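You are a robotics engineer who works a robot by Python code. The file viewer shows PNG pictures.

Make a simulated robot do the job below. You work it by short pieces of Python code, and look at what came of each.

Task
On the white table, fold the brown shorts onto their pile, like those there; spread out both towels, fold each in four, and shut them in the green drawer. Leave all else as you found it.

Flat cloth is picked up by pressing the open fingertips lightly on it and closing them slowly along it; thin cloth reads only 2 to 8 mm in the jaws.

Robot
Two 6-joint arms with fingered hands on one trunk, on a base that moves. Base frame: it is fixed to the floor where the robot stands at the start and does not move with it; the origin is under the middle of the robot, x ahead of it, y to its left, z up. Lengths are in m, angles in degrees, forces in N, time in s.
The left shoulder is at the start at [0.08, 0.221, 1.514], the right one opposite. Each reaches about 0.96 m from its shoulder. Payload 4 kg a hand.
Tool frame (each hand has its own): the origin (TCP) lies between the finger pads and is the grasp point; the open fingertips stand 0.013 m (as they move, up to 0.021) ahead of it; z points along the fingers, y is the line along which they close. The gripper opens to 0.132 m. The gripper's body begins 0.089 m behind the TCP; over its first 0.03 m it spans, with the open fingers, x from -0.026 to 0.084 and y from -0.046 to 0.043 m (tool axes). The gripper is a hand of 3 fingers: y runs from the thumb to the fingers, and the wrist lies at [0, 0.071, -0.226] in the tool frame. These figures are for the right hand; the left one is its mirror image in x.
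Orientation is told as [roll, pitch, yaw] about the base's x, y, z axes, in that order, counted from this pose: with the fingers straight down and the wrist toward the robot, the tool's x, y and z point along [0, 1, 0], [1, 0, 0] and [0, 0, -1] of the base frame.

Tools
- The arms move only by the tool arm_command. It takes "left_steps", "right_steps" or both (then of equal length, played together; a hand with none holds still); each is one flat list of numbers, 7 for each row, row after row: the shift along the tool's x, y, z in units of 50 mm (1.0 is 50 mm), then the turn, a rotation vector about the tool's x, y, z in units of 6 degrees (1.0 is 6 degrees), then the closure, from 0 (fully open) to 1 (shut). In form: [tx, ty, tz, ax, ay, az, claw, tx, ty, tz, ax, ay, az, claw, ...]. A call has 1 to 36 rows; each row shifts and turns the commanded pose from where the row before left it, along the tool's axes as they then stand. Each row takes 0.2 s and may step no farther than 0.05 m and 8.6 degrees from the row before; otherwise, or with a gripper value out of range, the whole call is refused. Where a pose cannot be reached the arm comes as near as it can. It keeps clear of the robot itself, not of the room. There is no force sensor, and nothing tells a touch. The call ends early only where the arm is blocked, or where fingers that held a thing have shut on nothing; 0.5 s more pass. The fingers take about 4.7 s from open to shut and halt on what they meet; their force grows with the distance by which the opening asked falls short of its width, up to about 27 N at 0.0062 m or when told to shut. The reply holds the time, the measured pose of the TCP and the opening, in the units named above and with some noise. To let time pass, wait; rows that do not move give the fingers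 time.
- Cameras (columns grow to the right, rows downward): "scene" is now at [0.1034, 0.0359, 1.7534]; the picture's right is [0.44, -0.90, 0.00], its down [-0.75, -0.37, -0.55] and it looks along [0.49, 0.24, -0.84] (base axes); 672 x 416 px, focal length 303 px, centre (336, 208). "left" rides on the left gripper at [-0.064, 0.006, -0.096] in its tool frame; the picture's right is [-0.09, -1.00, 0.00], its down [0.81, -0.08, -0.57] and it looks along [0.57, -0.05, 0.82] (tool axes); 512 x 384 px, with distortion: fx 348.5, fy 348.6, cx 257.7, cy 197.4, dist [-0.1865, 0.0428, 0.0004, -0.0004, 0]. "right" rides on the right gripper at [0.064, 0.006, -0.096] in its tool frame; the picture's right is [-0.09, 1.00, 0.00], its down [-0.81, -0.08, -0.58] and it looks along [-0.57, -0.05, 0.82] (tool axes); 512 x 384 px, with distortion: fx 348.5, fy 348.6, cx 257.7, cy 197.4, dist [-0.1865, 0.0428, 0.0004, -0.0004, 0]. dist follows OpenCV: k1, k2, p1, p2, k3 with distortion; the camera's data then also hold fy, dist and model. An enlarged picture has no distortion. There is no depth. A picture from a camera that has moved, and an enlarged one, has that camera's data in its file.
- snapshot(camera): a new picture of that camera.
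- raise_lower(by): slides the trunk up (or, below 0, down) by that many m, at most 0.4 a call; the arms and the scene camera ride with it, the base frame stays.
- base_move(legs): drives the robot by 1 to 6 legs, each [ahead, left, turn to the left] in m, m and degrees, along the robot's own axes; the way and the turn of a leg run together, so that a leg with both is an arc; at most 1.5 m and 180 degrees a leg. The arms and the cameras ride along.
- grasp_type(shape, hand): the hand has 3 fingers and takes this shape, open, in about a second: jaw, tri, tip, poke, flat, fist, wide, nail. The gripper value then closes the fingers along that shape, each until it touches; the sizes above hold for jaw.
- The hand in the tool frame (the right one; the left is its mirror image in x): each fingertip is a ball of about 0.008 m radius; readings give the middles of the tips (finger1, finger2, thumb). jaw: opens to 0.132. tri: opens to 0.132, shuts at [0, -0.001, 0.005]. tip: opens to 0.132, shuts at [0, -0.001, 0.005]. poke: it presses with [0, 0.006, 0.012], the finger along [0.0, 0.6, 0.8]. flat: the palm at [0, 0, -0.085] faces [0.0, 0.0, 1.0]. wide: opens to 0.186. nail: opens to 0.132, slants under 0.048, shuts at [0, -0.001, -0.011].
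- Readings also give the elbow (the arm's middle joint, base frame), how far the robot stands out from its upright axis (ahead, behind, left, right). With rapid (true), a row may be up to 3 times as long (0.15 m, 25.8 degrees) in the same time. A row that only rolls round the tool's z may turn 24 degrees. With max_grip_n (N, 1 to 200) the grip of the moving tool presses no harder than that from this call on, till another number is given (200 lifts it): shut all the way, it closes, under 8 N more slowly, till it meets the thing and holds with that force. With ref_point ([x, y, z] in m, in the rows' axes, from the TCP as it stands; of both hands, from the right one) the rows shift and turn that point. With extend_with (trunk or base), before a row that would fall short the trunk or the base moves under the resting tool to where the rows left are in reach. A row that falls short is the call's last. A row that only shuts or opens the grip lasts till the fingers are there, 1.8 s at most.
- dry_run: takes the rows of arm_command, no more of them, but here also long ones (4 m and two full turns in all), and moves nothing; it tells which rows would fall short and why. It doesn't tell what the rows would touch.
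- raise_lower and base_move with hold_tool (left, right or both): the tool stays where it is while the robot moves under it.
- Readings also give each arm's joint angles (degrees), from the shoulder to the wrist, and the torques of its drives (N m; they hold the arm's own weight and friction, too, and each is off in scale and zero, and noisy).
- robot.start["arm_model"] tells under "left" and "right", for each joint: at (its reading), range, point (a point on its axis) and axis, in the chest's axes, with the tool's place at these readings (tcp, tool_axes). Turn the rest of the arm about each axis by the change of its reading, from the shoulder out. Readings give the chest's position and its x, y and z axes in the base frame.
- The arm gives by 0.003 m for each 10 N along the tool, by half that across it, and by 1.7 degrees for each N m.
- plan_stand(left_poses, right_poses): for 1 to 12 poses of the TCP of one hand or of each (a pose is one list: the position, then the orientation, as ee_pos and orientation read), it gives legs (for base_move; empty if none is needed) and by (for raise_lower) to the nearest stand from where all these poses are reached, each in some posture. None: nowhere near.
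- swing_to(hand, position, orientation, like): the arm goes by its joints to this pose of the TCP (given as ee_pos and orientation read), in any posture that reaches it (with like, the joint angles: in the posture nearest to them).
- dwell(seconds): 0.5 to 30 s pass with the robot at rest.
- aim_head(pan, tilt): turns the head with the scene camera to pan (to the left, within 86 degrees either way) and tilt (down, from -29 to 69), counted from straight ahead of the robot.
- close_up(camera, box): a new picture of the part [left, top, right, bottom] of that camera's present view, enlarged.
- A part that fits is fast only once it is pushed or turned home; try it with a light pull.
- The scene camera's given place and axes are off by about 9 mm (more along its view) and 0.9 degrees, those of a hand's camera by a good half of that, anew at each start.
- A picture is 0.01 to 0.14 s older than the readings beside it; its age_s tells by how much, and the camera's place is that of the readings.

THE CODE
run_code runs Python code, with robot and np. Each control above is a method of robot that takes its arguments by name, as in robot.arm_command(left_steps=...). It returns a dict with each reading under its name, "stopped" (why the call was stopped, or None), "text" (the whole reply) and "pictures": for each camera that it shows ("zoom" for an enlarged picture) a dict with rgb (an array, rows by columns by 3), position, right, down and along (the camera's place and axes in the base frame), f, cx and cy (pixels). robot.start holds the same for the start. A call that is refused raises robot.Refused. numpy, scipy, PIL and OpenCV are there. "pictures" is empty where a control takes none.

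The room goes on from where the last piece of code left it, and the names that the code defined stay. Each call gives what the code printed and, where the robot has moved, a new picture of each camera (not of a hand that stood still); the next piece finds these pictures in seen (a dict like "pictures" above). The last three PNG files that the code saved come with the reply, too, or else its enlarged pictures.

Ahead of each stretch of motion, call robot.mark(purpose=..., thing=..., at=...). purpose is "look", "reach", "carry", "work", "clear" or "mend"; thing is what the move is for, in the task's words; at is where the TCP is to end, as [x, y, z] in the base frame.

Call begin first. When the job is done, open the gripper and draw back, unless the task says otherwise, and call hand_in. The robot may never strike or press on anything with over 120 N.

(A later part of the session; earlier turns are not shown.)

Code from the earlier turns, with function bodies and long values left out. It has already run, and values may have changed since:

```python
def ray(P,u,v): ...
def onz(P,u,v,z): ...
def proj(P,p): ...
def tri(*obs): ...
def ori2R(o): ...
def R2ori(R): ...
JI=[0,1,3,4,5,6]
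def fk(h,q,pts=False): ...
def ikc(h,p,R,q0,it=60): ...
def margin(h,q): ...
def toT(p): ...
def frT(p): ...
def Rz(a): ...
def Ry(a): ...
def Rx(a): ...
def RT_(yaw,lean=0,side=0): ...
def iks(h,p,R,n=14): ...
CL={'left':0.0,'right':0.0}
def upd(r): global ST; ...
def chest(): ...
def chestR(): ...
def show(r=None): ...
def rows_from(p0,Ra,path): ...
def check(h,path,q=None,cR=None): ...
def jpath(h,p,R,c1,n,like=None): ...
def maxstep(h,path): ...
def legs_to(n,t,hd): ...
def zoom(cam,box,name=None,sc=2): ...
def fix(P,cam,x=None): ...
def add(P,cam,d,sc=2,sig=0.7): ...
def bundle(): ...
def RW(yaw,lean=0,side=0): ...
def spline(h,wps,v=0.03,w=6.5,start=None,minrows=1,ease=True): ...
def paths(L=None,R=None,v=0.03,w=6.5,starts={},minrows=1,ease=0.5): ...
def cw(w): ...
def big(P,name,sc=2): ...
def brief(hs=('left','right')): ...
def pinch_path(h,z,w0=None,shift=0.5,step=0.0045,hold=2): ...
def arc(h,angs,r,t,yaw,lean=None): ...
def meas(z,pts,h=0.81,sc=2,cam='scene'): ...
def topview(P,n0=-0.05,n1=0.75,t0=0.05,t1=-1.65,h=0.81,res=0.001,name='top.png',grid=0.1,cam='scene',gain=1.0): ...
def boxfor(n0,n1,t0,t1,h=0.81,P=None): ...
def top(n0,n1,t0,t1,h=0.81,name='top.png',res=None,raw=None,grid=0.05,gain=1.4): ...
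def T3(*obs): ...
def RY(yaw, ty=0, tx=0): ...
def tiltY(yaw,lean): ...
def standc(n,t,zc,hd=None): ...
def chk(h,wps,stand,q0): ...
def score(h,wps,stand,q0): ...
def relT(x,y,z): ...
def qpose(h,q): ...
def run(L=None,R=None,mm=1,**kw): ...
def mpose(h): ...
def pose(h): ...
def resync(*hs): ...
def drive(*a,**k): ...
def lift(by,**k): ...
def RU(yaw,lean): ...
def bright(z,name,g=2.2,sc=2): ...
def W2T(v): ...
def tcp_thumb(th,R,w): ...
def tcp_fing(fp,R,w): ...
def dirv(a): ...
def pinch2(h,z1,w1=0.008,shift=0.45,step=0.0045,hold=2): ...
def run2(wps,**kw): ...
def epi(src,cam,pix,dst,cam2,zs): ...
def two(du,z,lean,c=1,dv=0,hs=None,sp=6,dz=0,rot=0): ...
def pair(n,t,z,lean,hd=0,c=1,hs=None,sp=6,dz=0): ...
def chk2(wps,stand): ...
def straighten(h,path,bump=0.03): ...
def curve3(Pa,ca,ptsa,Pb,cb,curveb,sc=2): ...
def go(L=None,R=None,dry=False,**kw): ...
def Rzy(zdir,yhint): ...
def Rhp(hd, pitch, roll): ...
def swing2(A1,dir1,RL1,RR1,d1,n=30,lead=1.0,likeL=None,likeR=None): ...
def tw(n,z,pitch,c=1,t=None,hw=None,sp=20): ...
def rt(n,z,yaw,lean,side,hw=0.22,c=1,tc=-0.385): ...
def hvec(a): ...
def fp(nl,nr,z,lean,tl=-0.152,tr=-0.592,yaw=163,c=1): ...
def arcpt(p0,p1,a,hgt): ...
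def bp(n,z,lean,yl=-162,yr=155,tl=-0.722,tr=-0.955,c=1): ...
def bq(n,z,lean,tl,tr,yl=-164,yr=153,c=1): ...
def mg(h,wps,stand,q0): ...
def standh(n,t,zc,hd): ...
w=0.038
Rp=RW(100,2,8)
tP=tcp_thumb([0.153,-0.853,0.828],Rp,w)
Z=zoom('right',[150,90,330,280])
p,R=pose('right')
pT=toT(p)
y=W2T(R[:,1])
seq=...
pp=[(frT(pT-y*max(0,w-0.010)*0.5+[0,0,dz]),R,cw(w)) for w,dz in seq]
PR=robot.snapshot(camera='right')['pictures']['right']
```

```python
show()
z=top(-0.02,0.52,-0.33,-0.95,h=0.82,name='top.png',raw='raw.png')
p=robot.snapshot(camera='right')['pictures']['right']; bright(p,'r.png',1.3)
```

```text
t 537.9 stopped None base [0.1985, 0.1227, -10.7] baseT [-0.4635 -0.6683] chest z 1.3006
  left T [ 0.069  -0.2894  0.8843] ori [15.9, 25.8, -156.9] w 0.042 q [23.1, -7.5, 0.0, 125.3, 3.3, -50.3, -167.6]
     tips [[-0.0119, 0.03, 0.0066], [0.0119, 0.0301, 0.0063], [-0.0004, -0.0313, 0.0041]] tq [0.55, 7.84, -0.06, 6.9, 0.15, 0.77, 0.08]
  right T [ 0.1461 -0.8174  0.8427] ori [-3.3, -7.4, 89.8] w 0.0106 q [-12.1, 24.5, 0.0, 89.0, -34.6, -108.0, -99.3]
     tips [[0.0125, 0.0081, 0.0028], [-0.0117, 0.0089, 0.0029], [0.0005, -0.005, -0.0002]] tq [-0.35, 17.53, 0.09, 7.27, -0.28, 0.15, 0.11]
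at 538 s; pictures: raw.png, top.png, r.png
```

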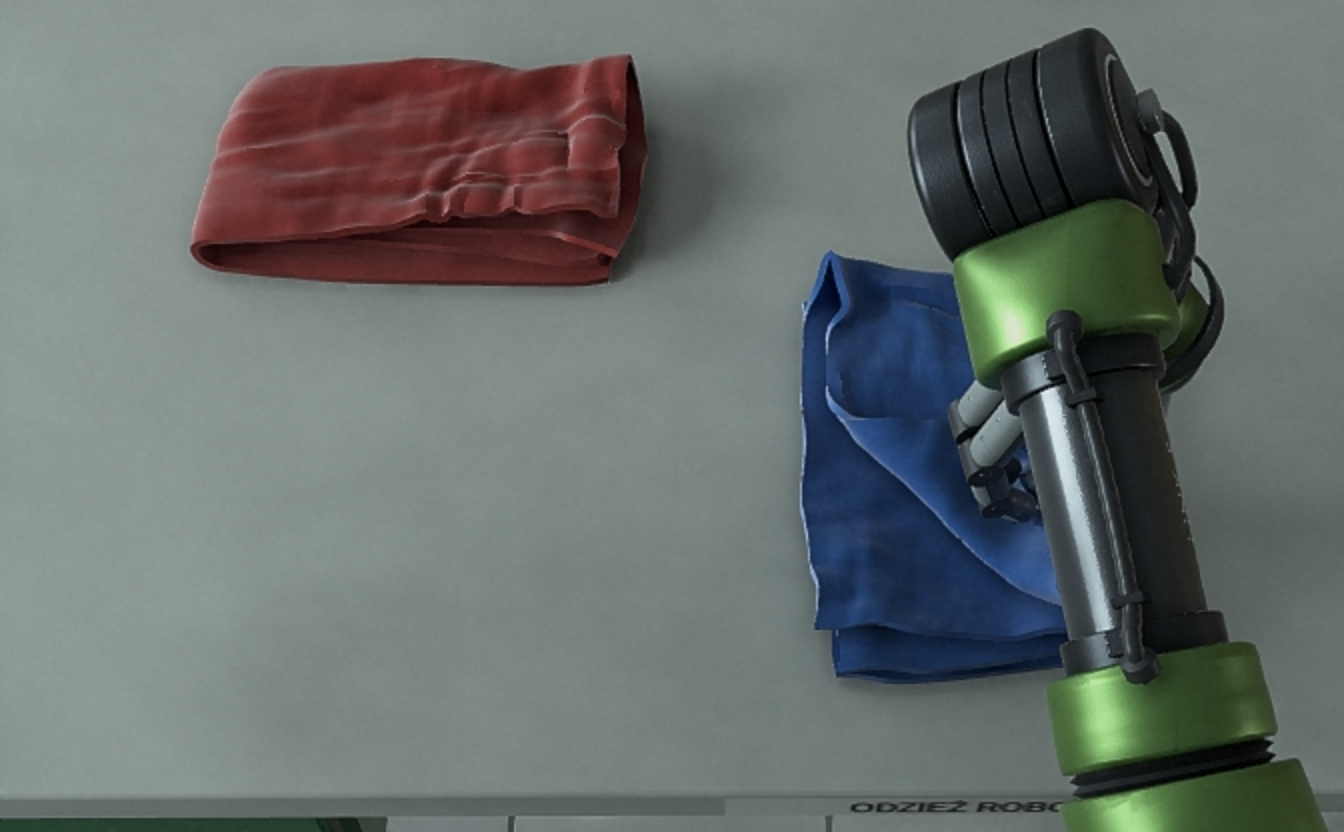

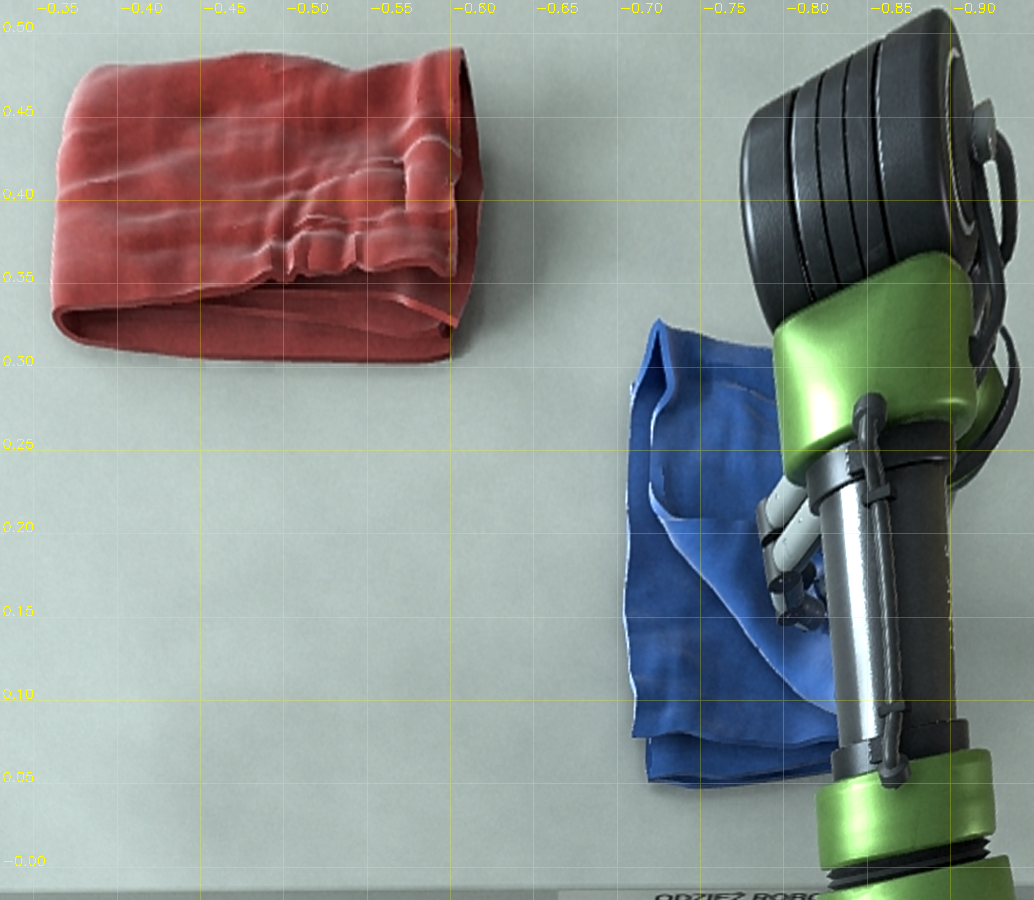

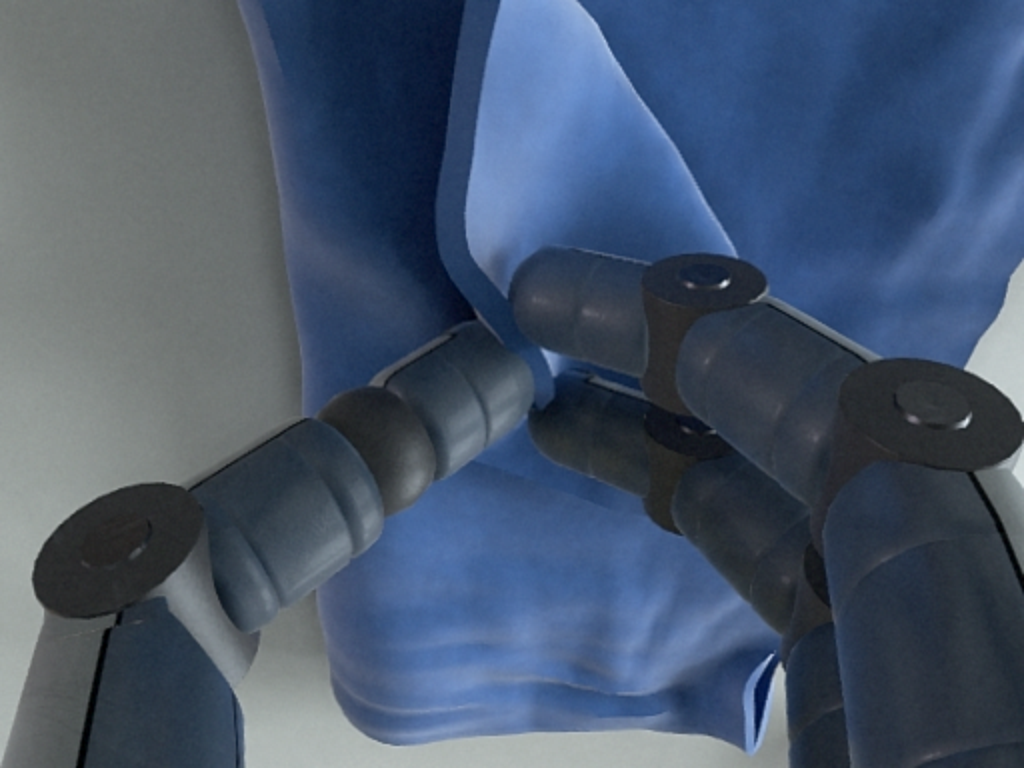

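```python
c=CL['right'];print(c)
wps=[((0.138,-0.803,0.866),RW(112,5,6),c),((0.116,-0.777,0.876),RW(135,15,3),c),((0.094,-0.753,0.860),RW(153,28,0),c),((0.086,-0.744,0.843),RW(160,35,0),c)]
pl,pr=paths(None,wps,v=0.014,w=5.5);print(len(pr),check('right',pr))
robot.mark(purpose='work',thing='blue towel',at=frT((0.086,-0.744,0.843)).tolist())
r=run(R=wps,v=0.014,w=5.5)
z=top(-0.02,0.40,-0.58,-0.98,h=0.82,name='top.png',raw='raw.png')
```

```text
1.0
17 {'err': np.float64(0.0001), 'margin': np.float64(7.9), 'maxstep': np.float64(4.6), 'elbow_z': np.float64(0.924), 'q': [-31.0, -7.0, 0.0, 114.0, -54.0, -55.0, -114.0]}
right 17 {'err': 0.0001, 'margin': 7.9, 'maxstep': 4.6, 'elbow_z': 0.924, 'q': [-31.0, -7.0, 0.0, 114.0, -54.0, -55.0, -114.0]}
r [ 0.0856 -0.7428  0.8434] [-13.5, 32.6, 145.7] w 0.01 tq 7.82 7.16 0.7 tipz [0.0028, 0.0027, 0.0004] tipy [0.0081, 0.0078, -0.0056]
at 542 s; pictures: scene, right, raw.png, top.png
```

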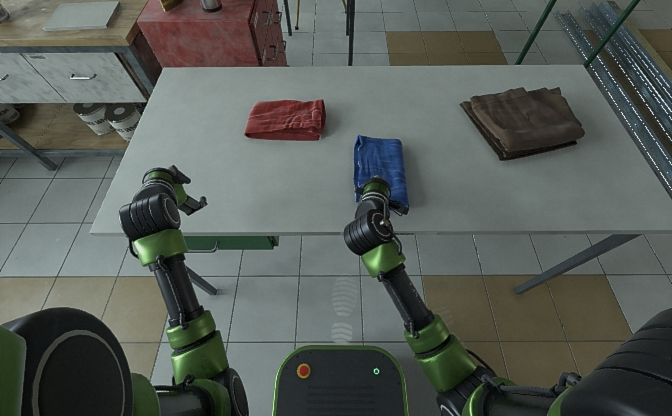

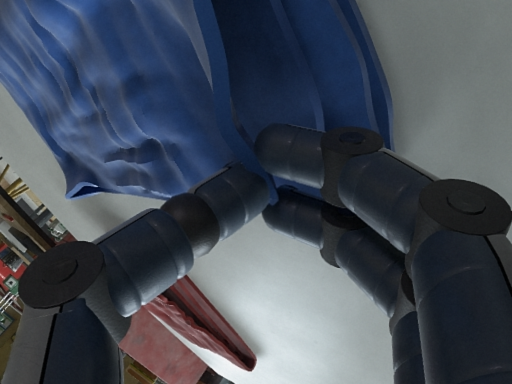

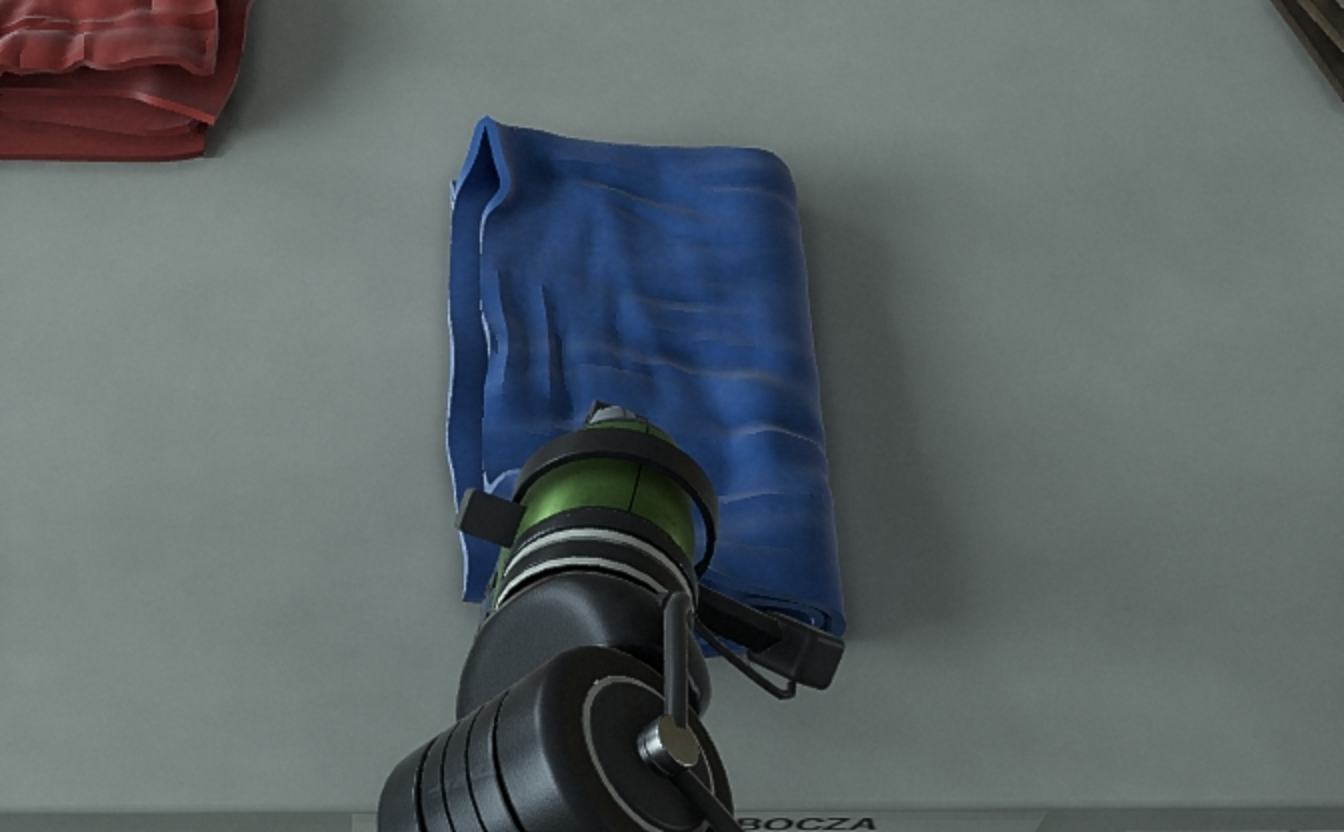

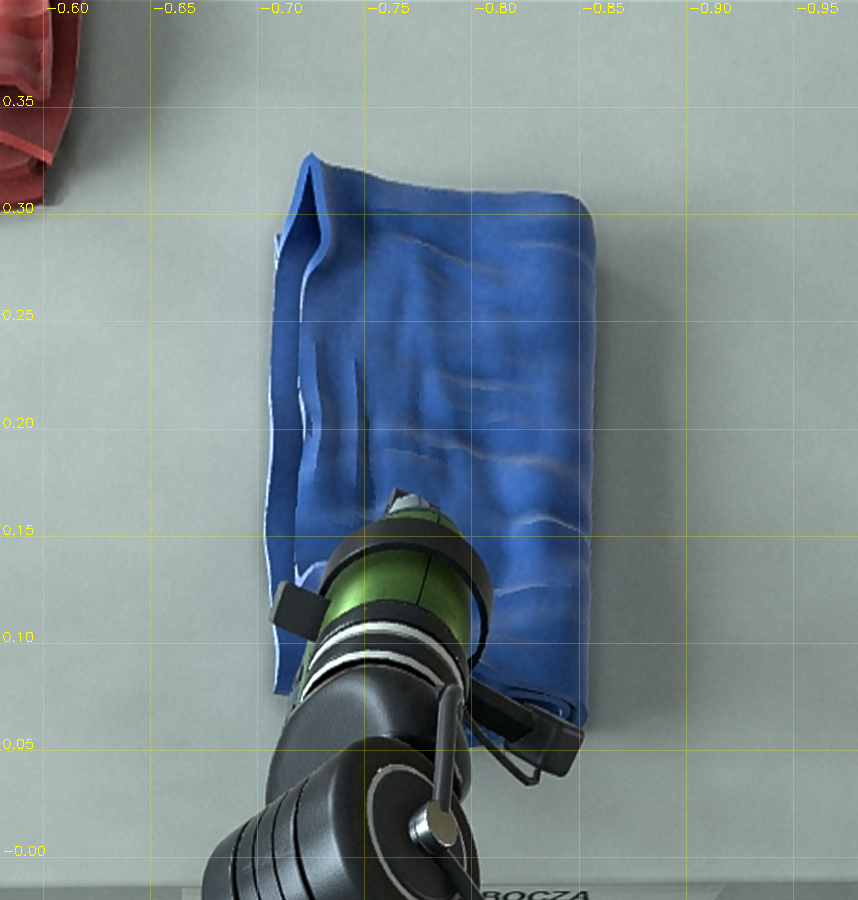

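```python
Rr=RW(160,35,0)
robot.mark(purpose='clear',thing='blue towel',at=frT((0.025,-0.728,0.885)).tolist())
wps=[((0.084,-0.743,0.848),Rr,cw(0.024)),((0.072,-0.740,0.853),Rr,cw(0.036)),((0.045,-0.733,0.865),Rr,cw(0.042)),((0.025,-0.728,0.885),Rr,cw(0.046))]
r=run(R=wps,v=0.014)
z=top(-0.02,0.40,-0.58,-0.98,h=0.82,name='top.png',raw='raw.png')
p=robot.snapshot(camera='right')['pictures']['right']; bright(p,'r.png',1.3)
```

```text
right 13 {'err': 0.0002, 'margin': 21.6, 'maxstep': 1.9, 'elbow_z': 0.924, 'q': [-39.0, -11.0, 0.0, 125.0, -57.0, -65.0, -115.0]}
r [ 0.024  -0.7271  0.8851] [-13.5, 32.5, 145.7] w 0.0448 tq 5.75 7.96 0.49 tipz [0.0047, 0.005, 0.0036] tipy [0.031, 0.0305, -0.0323]
at 545 s; pictures: scene, right, raw.png, top.png, r.png
```

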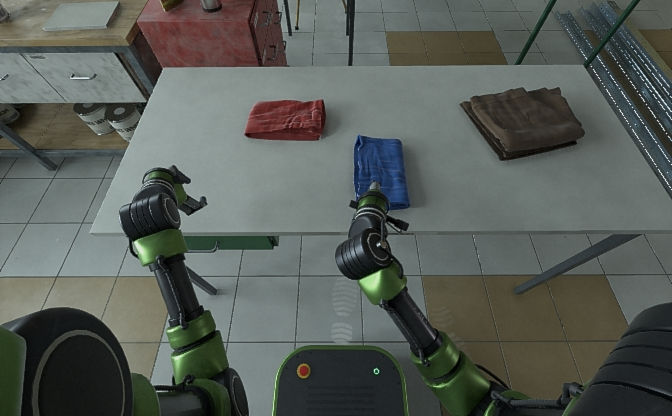

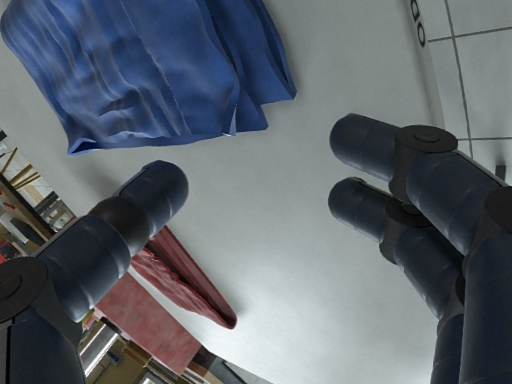

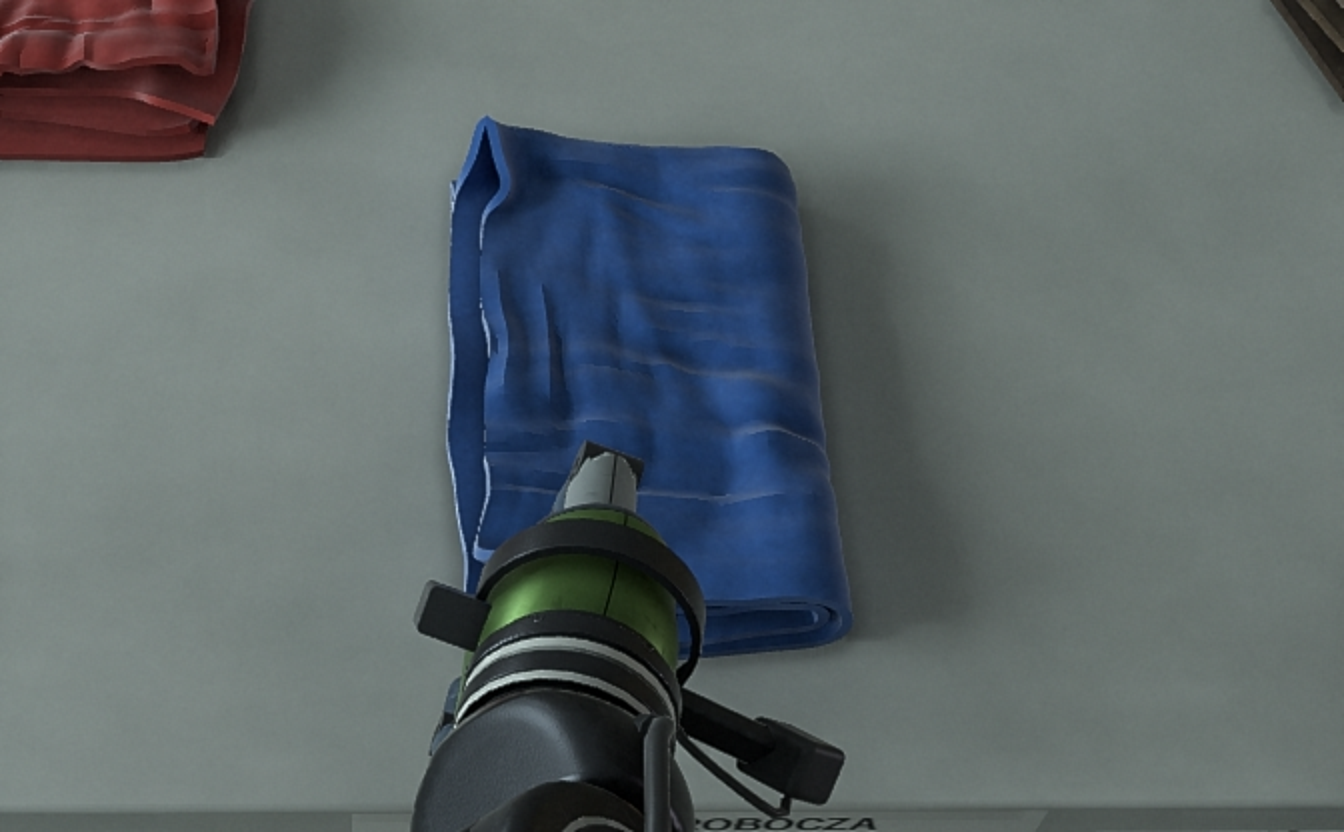

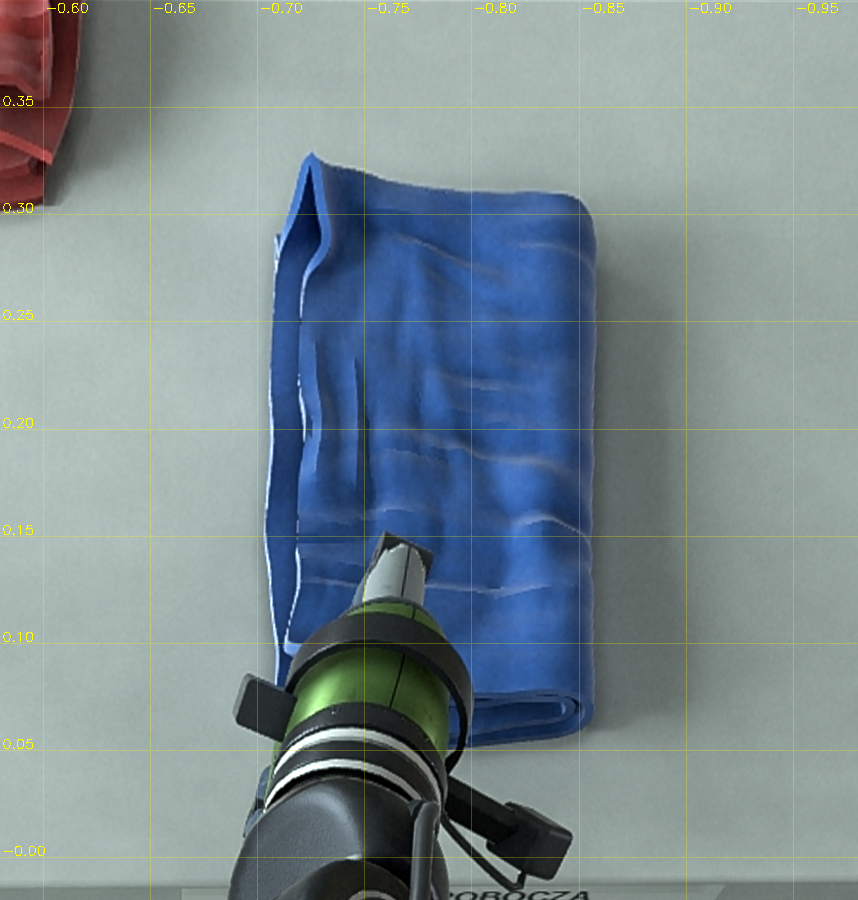

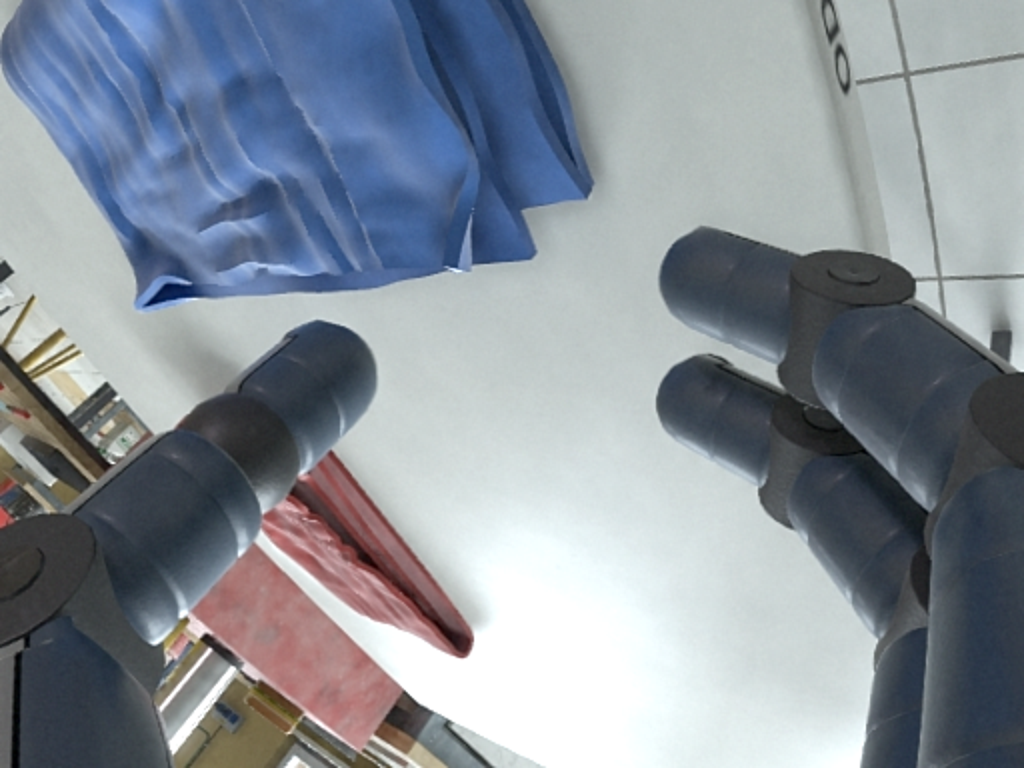

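```python
print(toT([0,0,0]))
p=robot.snapshot(camera='left')['pictures']['left']; bright(p,'l.png',1.2)
for (n,t,zc) in [(-0.70,-0.49,1.30),(-0.74,-0.49,1.30),(-0.70,-0.42,1.30),(-0.70,-0.38,1.30),(-0.66,-0.38,1.30)]:
    for pitch,roll,q0 in [(15,0,[0,10,0,70,0,-40,0]),(25,0,[0,10,0,70,0,-40,0]),(28,180,[0,10,0,70,-40,40,-135])]:
        R=Rhp(0,pitch,roll);c,A=standc(n,t,zc);q=np.array(q0,float);s=''
        for x in (-0.09,-0.025,-0.15,-0.25,-0.35):
            q,e=ikc('left',A.T@(frT((x,-0.268,0.733))-c),A.T@R,q,200);s+=f" {'' if e<1e-3 else 'X'}{np.round(q[JI]).astype(int).tolist()}"
        print(n,t,pitch,roll,s)
```

```text
[-0.6364 -0.825   0.    ]
-0.7 -0.49 15 0  [0, -7, 93, 0, -51, -1] [0, 3, 82, 0, -50, 0] [0, -16, 101, 0, -50, -1] [1, -31, 110, 1, -44, -1] [2, -46, 116, 2, -35, -3]
-0.7 -0.49 25 0  [0, -4, 95, 0, -66, 0] [0, 6, 84, 0, -65, 0] [0, -13, 104, 0, -66, -1] [1, -29, 115, 0, -61, -1] [1, -44, 121, 1, -53, -2]
-0.7 -0.49 28 180  X[0, -8, 79, -1, 31, -172] X[0, 2, 68, -1, 32, -172] X[1, -17, 87, -1, 32, -172] X[1, -31, 95, -2, 37, -172] X[4, -43, 99, -6, 46, -172]
-0.74 -0.49 15 0  [0, -1, 87, 0, -50, 0] [0, 9, 74, 0, -48, 0] [0, -10, 96, 0, -50, -1] [1, -25, 107, 1, -47, -1] [1, -40, 114, 1, -39, -2]
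-0.74 -0.49 25 0  [0, 2, 88, 0, -66, 0] [0, 12, 75, 0, -63, 0] [0, -7, 98, 0, -66, 0] [1, -22, 111, 0, -64, -1] [1, -38, 119, 1, -57, -1]
-0.74 -0.49 28 180  X[0, -2, 73, -1, 31, -172] X[0, 9, 60, -1, 33, -172] X[1, -11, 82, -1, 31, -172] X[1, -25, 92, -1, 35, -172] X[2, -38, 98, -3, 42, -172]
-0.7 -0.42 15 0  [-12, -6, 92, -8, -51, 15] [-10, 4, 81, -7, -50, 13] [-14, -15, 100, -10, -51, 18] [-22, -29, 109, -17, -49, 29] [-45, -42, 115, -31, -51, 60]
-0.7 -0.42 25 0  [-11, -3, 94, -5, -67, 12] [-9, 7, 83, -4, -65, 10] [-13, -12, 103, -6, -66, 14] [-19, -27, 114, -9, -63, 22] [-36, -41, 120, -17, -60, 42]
-0.7 -0.42 28 180  X[-12, -8, 81, 23, 31, -172] X[-10, 2, 70, 19, 32, -172] X[-15, -17, 89, 27, 33, -172] X[-23, -31, 99, 36, 41, -172] X[-53, -45, 106, 59, 65, -172]
-0.7 -0.38 15 0  [-18, -5, 90, -13, -53, 23] [-15, 5, 79, -11, -51, 20] [-22, -13, 98, -15, -53, 28] [-33, -26, 108, -23, -53, 42] [-58, -37, 113, -34, -60, 71]
-0.7 -0.38 25 0  [-17, -2, 93, -8, -67, 18] [-14, 8, 81, -7, -65, 16] [-20, -10, 101, -9, -68, 22] [-29, -24, 112, -13, -66, 32] [-49, -36, 119, -20, -67, 55]
-0.7 -0.38 28 180  X[-18, -8, 82, 34, 33, -172] X[-16, 2, 71, 29, 33, -172] X[-22, -17, 91, 39, 35, -172] X[-33, -30, 101, 48, 45, -172] X[-68, -42, 107, 69, 75, -172]
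-0.66 -0.38 15 0  [-21, -10, 96, -14, -53, 26] [-17, -1, 86, -12, -52, 22] [-25, -19, 103, -18, -53, 32] [-40, -31, 111, -27, -54, 51] [-76, -39, 114, -36, -69, 87]
-0.66 -0.38 25 0  [-19, -8, 99, -8, -68, 21] [-16, 2, 89, -7, -67, 17] [-23, -16, 106, -10, -67, 25] [-35, -29, 115, -15, -66, 39] [-64, -40, 120, -24, -70, 70]
-0.66 -0.38 28 180  X[-20, -14, 88, 37, 34, -172] X[-17, -4, 78, 32, 32, -172] X[-25, -22, 95, 42, 38, -172] X[-42, -35, 104, 54, 53, -172] X[-106, -45, 108, 86, 109, -172]
at 545 s; pictures: l.png
```

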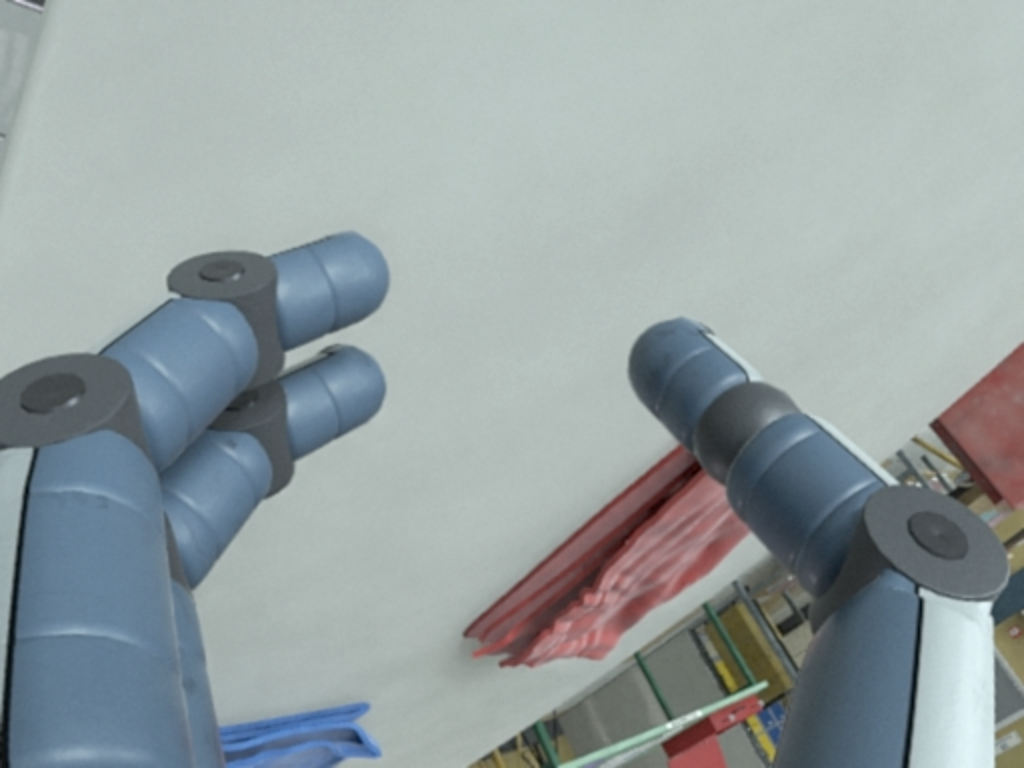

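```python
robot.mark(purpose='reach',thing='green drawer',at=frT((-0.03,-0.268,0.735)).tolist())
r=drive(-0.70,-0.485);show();print(r['stopped'])
Z1=zoom('scene',boxfor(-0.08,0.06,0.02,-0.52,0.74),'raw.png')
```

```text
t 547.8 stopped None base [-0.0019, 0.3446, -9.8] baseT [-0.7008 -0.4865] chest z 1.3006
  left T [-0.1702 -0.1045  0.8841] ori [15.9, 25.7, -156.6] w 0.042 q [23.0, -7.3, 0.0, 125.1, 3.1, -50.3, -167.5]
     tips [[-0.0119, 0.03, 0.0066], [0.0119, 0.0301, 0.0063], [-0.0004, -0.0313, 0.0041]] tq [0.69, 7.87, -0.16, 7.16, 0.16, 0.76, 0.03]
  right T [-0.2118 -0.5427  0.8847] ori [-13.6, 32.5, 146.1] w 0.0448 q [-39.5, -11.6, 0.0, 125.9, -56.9, -65.4, -115.4]
     tips [[0.0114, 0.031, 0.0047], [-0.0122, 0.0305, 0.005], [0.0, -0.0323, 0.0036]] tq [-0.67, 5.46, -0.04, 7.95, -0.69, 0.53, 0.08]
None
at 548 s; pictures: scene, right, left, raw.png
```

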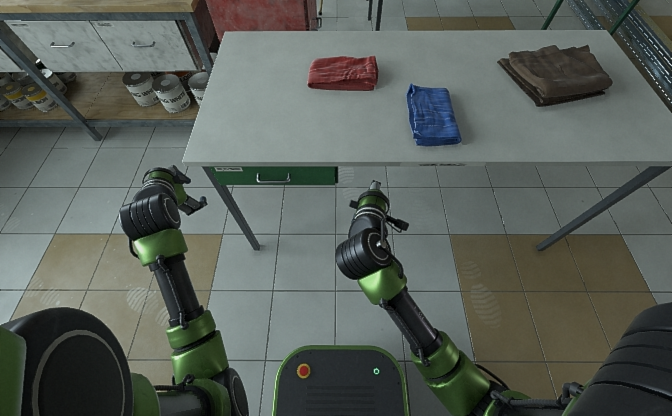

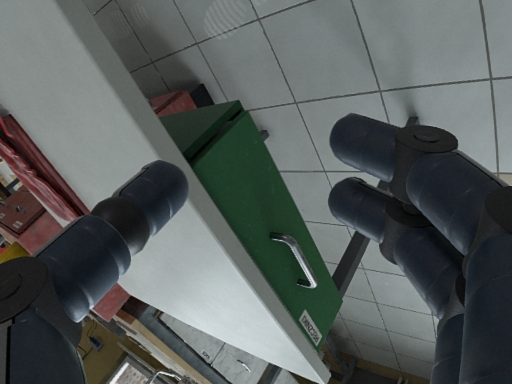

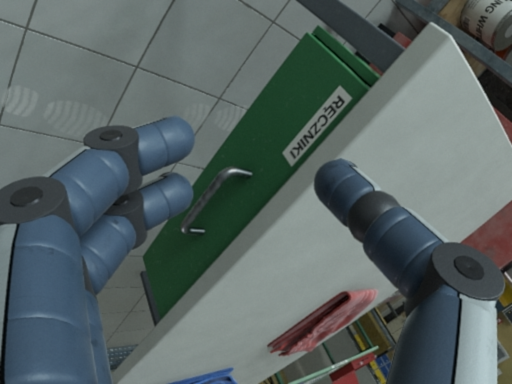

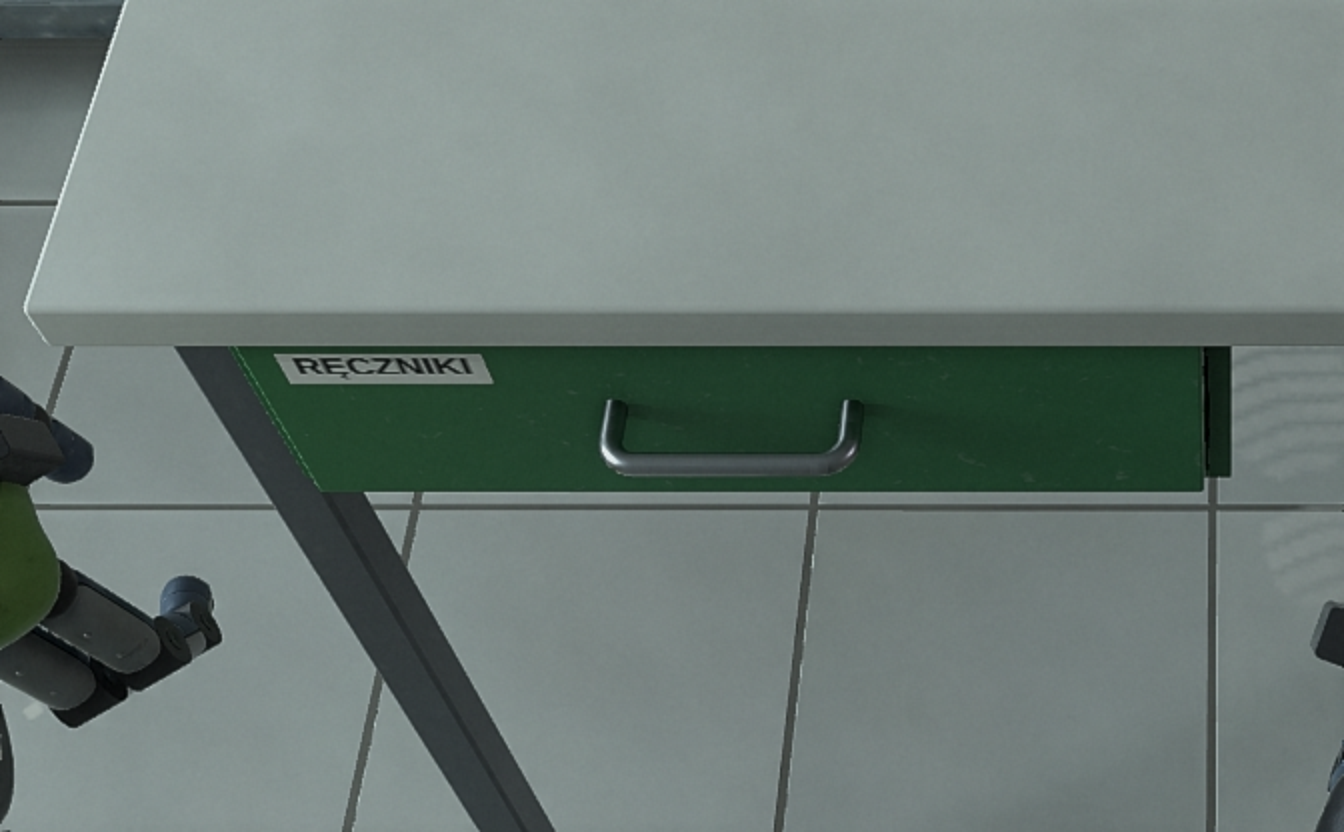

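```python
ZL=zoom('left',[120,10,440,340],'l.png');ZR=zoom('right',[150,80,430,380],'r.png')
print(ZL['rgb'].shape,ZR['rgb'].shape)
```

```text
(384, 512, 3) (384, 512, 3)
at 548 s; pictures: l.png, r.png
```

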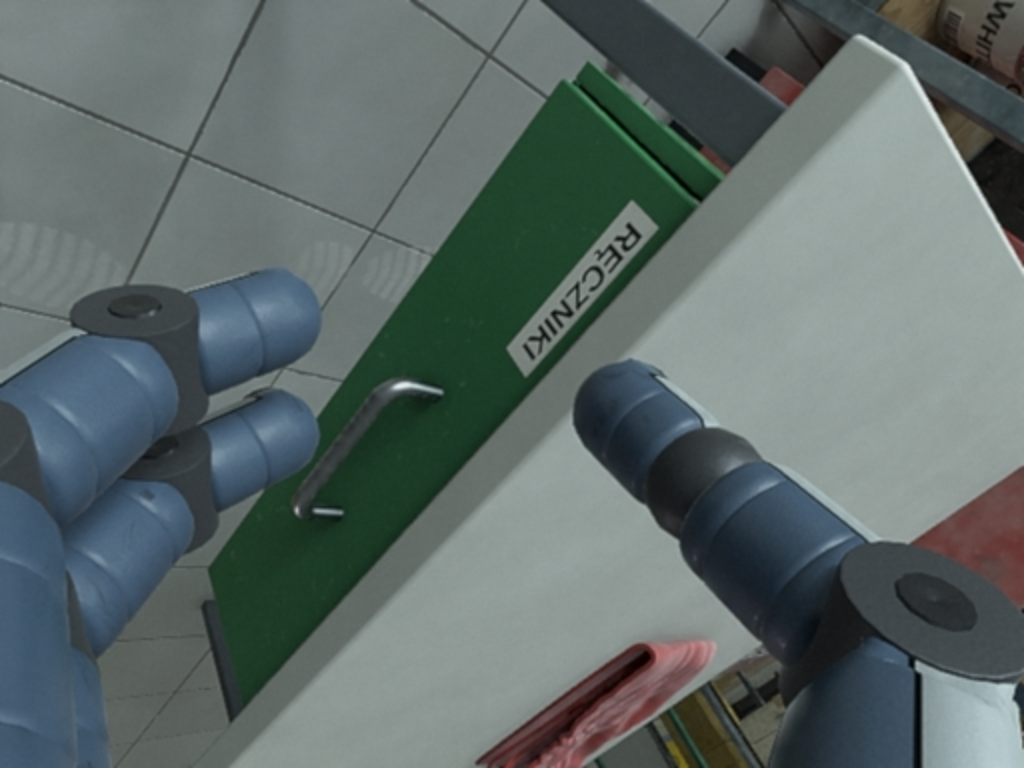

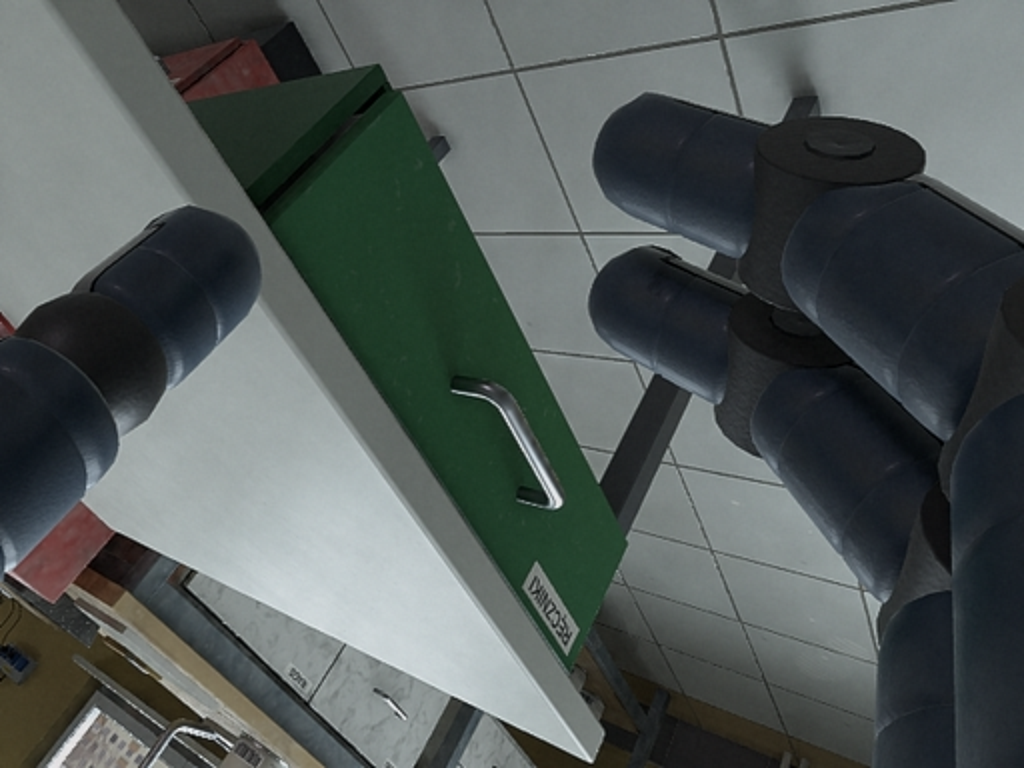

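```python
pts={'foot L':[(617,404),(441,394),(521,494)],'foot R':[(852,404),(341,514),(456,385)],
'bend L':[(612,459),(392,387),(556,502)],'bend R':[(850,459),(300,511),(495,392)],
'front BL':[(320,491),(563,81),(627,544)],'front BR':[(1203,490),(209,569),(399,92)],
'case BR':[(1231,476),(203,604),(379,66)],
'tab top':[(25,310),(908,63),(590,763)],'tab bot':[(48,344),(858,35),(605,735)],
'label TL':[(274,354),(658,227),(567,656)],'label BR':[(494,383),(507,348),(537,562)]}
for k,(a,b,c) in pts.items():
    print(k);T3((Z1,'scene',*a),(ZL,'left',*b),(ZR,'right',*c));T3((ZL,'left',*b),(ZR,'right',*c))
```

```text
foot L
[ 0.0003 -0.2136  0.7306] [0.0006 0.0002 0.0006]
[ 0.0001 -0.2133  0.7306] [0.0002 0.0002]
foot R
[ 0.0008 -0.3138  0.7306] [0.0006 0.0004 0.0003]
[ 0.0004 -0.3136  0.7305] [0.0001 0.0001]
bend L
[-0.0286 -0.2166  0.731 ] [0.0007 0.0017 0.0012]
[-0.0288 -0.217   0.7308] [0.0014 0.0014]
bend R
[-0.027  -0.3145  0.7306] [0.0011 0.0008 0.001 ]
[-0.0272 -0.3136  0.7307] [0.0005 0.0005]
front BL
[-0.0013 -0.0675  0.6673] [0.0008 0.0009 0.001 ]
[-0.0012 -0.0681  0.6672] [0.0008 0.0008]
front BR
[ 0.0029 -0.4619  0.6653] [0.0004 0.0007 0.0005]
[ 0.0027 -0.4617  0.6653] [0.0006 0.0006]
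case BR
[-0.     -0.4786  0.6793] [0.004  0.0039 0.0055]
[ 0.0001 -0.4817  0.6784] [0.004 0.004]
tab top
[-0.0068  0.0049  0.8014] [0.0002 0.0019 0.0021]
[-0.0067  0.005   0.8015] [0.002 0.002]
tab bot
[-0.0086  0.0042  0.7806] [0.0006 0.0016 0.001 ]
[-0.0091  0.004   0.7806] [0.0013 0.0013]
label TL
[-0.0028 -0.082   0.7675] [0.0006 0.0015 0.001 ]
[-0.0032 -0.0822  0.7674] [0.0012 0.0012]
label BR
[-0.0025 -0.1667  0.748 ] [0.0008 0.0012 0.0007]
[-0.0029 -0.1665  0.748 ] [0.0009 0.0009]
at 548 s; pictures: none, as the robot has not moved
```

```python
RH=Rhp(0.5,8,0);bar=np.array([-0.031,-0.2636,0.7307]);zt=W2T(RH[:,2]);G=bar+0.007*zt;print(G,zt)
pre=G-0.06*zt
P=jpath('left',frT(pre),RH,cw(0.036),26,like=[0,0,0,85,0,-45,0])
def handpts(h,p,R,w):
    s=-1 if h=='left' else 1
    loc=[(0.012*s,w/2+0.008,0.006,0.008),(-0.012*s,w/2+0.008,0.006,0.008),(0,-w/2-0.009,0.004,0.008),(0.012*s,w/2+0.03,-0.015,0.012),(-0.012*s,w/2+0.03,-0.015,0.012),(0,-w/2-0.045,-0.04,0.014),(0.07*s,0.006,-0.10,0.02),(0,0,-0.11,0.048),(0,0.071,-0.226,0.07)]
    return [(toT(p+R@np.array(l[:3])),l[3]) for l in loc]
for p,R,c in P[::2]+[P[-1]]:
    hp=handpts('left',p,R,0.04);print(np.round(toT(p),3),'max n',round(max(a[0]+r for a,r in hp),3),'min t',round(min(a[1]-r for a,r in hp),3))
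print(check('left',P))
rw=np.array(rows_from(*pose('left'),P)).reshape(-1,7);print(np.linalg.norm(rw[:,3:6],axis=1).max()*6)
```

```text
[-0.0241 -0.2635  0.7297] [ 0.9902  0.0086 -0.1392]
[-0.166 -0.113  0.88 ] max n -0.125 min t -0.213
[-0.157 -0.134  0.87 ] max n -0.119 min t -0.218
[-0.145 -0.16   0.86 ] max n -0.112 min t -0.225
[-0.132 -0.187  0.851] max n -0.105 min t -0.239
[-0.119 -0.212  0.844] max n -0.094 min t -0.264
[-0.107 -0.235  0.837] max n -0.084 min t -0.283
[-0.095 -0.252  0.83 ] max n -0.075 min t -0.301
[-0.086 -0.263  0.82 ] max n -0.068 min t -0.311
[-0.079 -0.269  0.808] max n -0.064 min t -0.314
[-0.075 -0.271  0.793] max n -0.058 min t -0.322
[-0.075 -0.27   0.777] max n -0.057 min t -0.337
[-0.078 -0.268  0.76 ] max n -0.06 min t -0.347
[-0.082 -0.265  0.744] max n -0.064 min t -0.353
[-0.083 -0.264  0.738] max n -0.066 min t -0.355
{'err': np.float64(0.0002), 'margin': np.float64(8.0), 'maxstep': np.float64(8.1), 'elbow_z': np.float64(0.924), 'q': [-0.0, -7.0, 0.0, 89.0, -1.0, -40.0, 1.0]}
7.491599340628217
at 548 s; pictures: none, as the robot has not moved
```

```python
P=jpath('left',frT(pre),RH,cw(0.036),25,like=[0,0,0,85,0,-45,0])
# blend the straight way in into the last rows
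n=len(P);ext=6;full=P+[P[-1]]*ext;out=[]
for k,(p,R,c) in enumerate(full,1):
    s=np.clip((k-(n-4))/(ext+4),0,1);s=3*s*s-2*s**3
    out.append((p+RH[:,2]*0.06*s,R,c))
print([np.round(toT(p),3).tolist() for p,_,_ in out[-11:]],check('left',out))
robot.mark(purpose='reach',thing='green drawer',at=frT(G).tolist())
r=go(out,None);brief(['left'])
p=robot.snapshot(camera='left')['pictures']['left']; bright(p,'l.png',1.2)
Z2=zoom('scene',boxfor(-0.16,0.04,-0.10,-0.42,0.74),'raw.png')
```

```text
[[-0.076, -0.269, 0.769], [-0.076, -0.268, 0.76], [-0.073, -0.266, 0.751], [-0.069, -0.265, 0.743], [-0.063, -0.264, 0.735], [-0.054, -0.264, 0.734], [-0.045, -0.264, 0.733], [-0.037, -0.264, 0.732], [-0.03, -0.264, 0.731], [-0.026, -0.264, 0.73], [-0.024, -0.264, 0.73]] {'err': np.float64(0.0001), 'margin': np.float64(8.2), 'maxstep': np.float64(8.4), 'elbow_z': np.float64(0.924), 'q': [-0.0, 3.0, 0.0, 77.0, -0.0, -38.0, 1.0]}
l [-0.024  -0.2635  0.7298] [0.6, -82.1, -10.7] w 0.0352 tq 12.37 6.62 0.71 tipz [0.0053, 0.0062, 0.0041] tipy [0.026, 0.0259, -0.0268]
at 554 s; pictures: scene, left, l.png, raw.png
```

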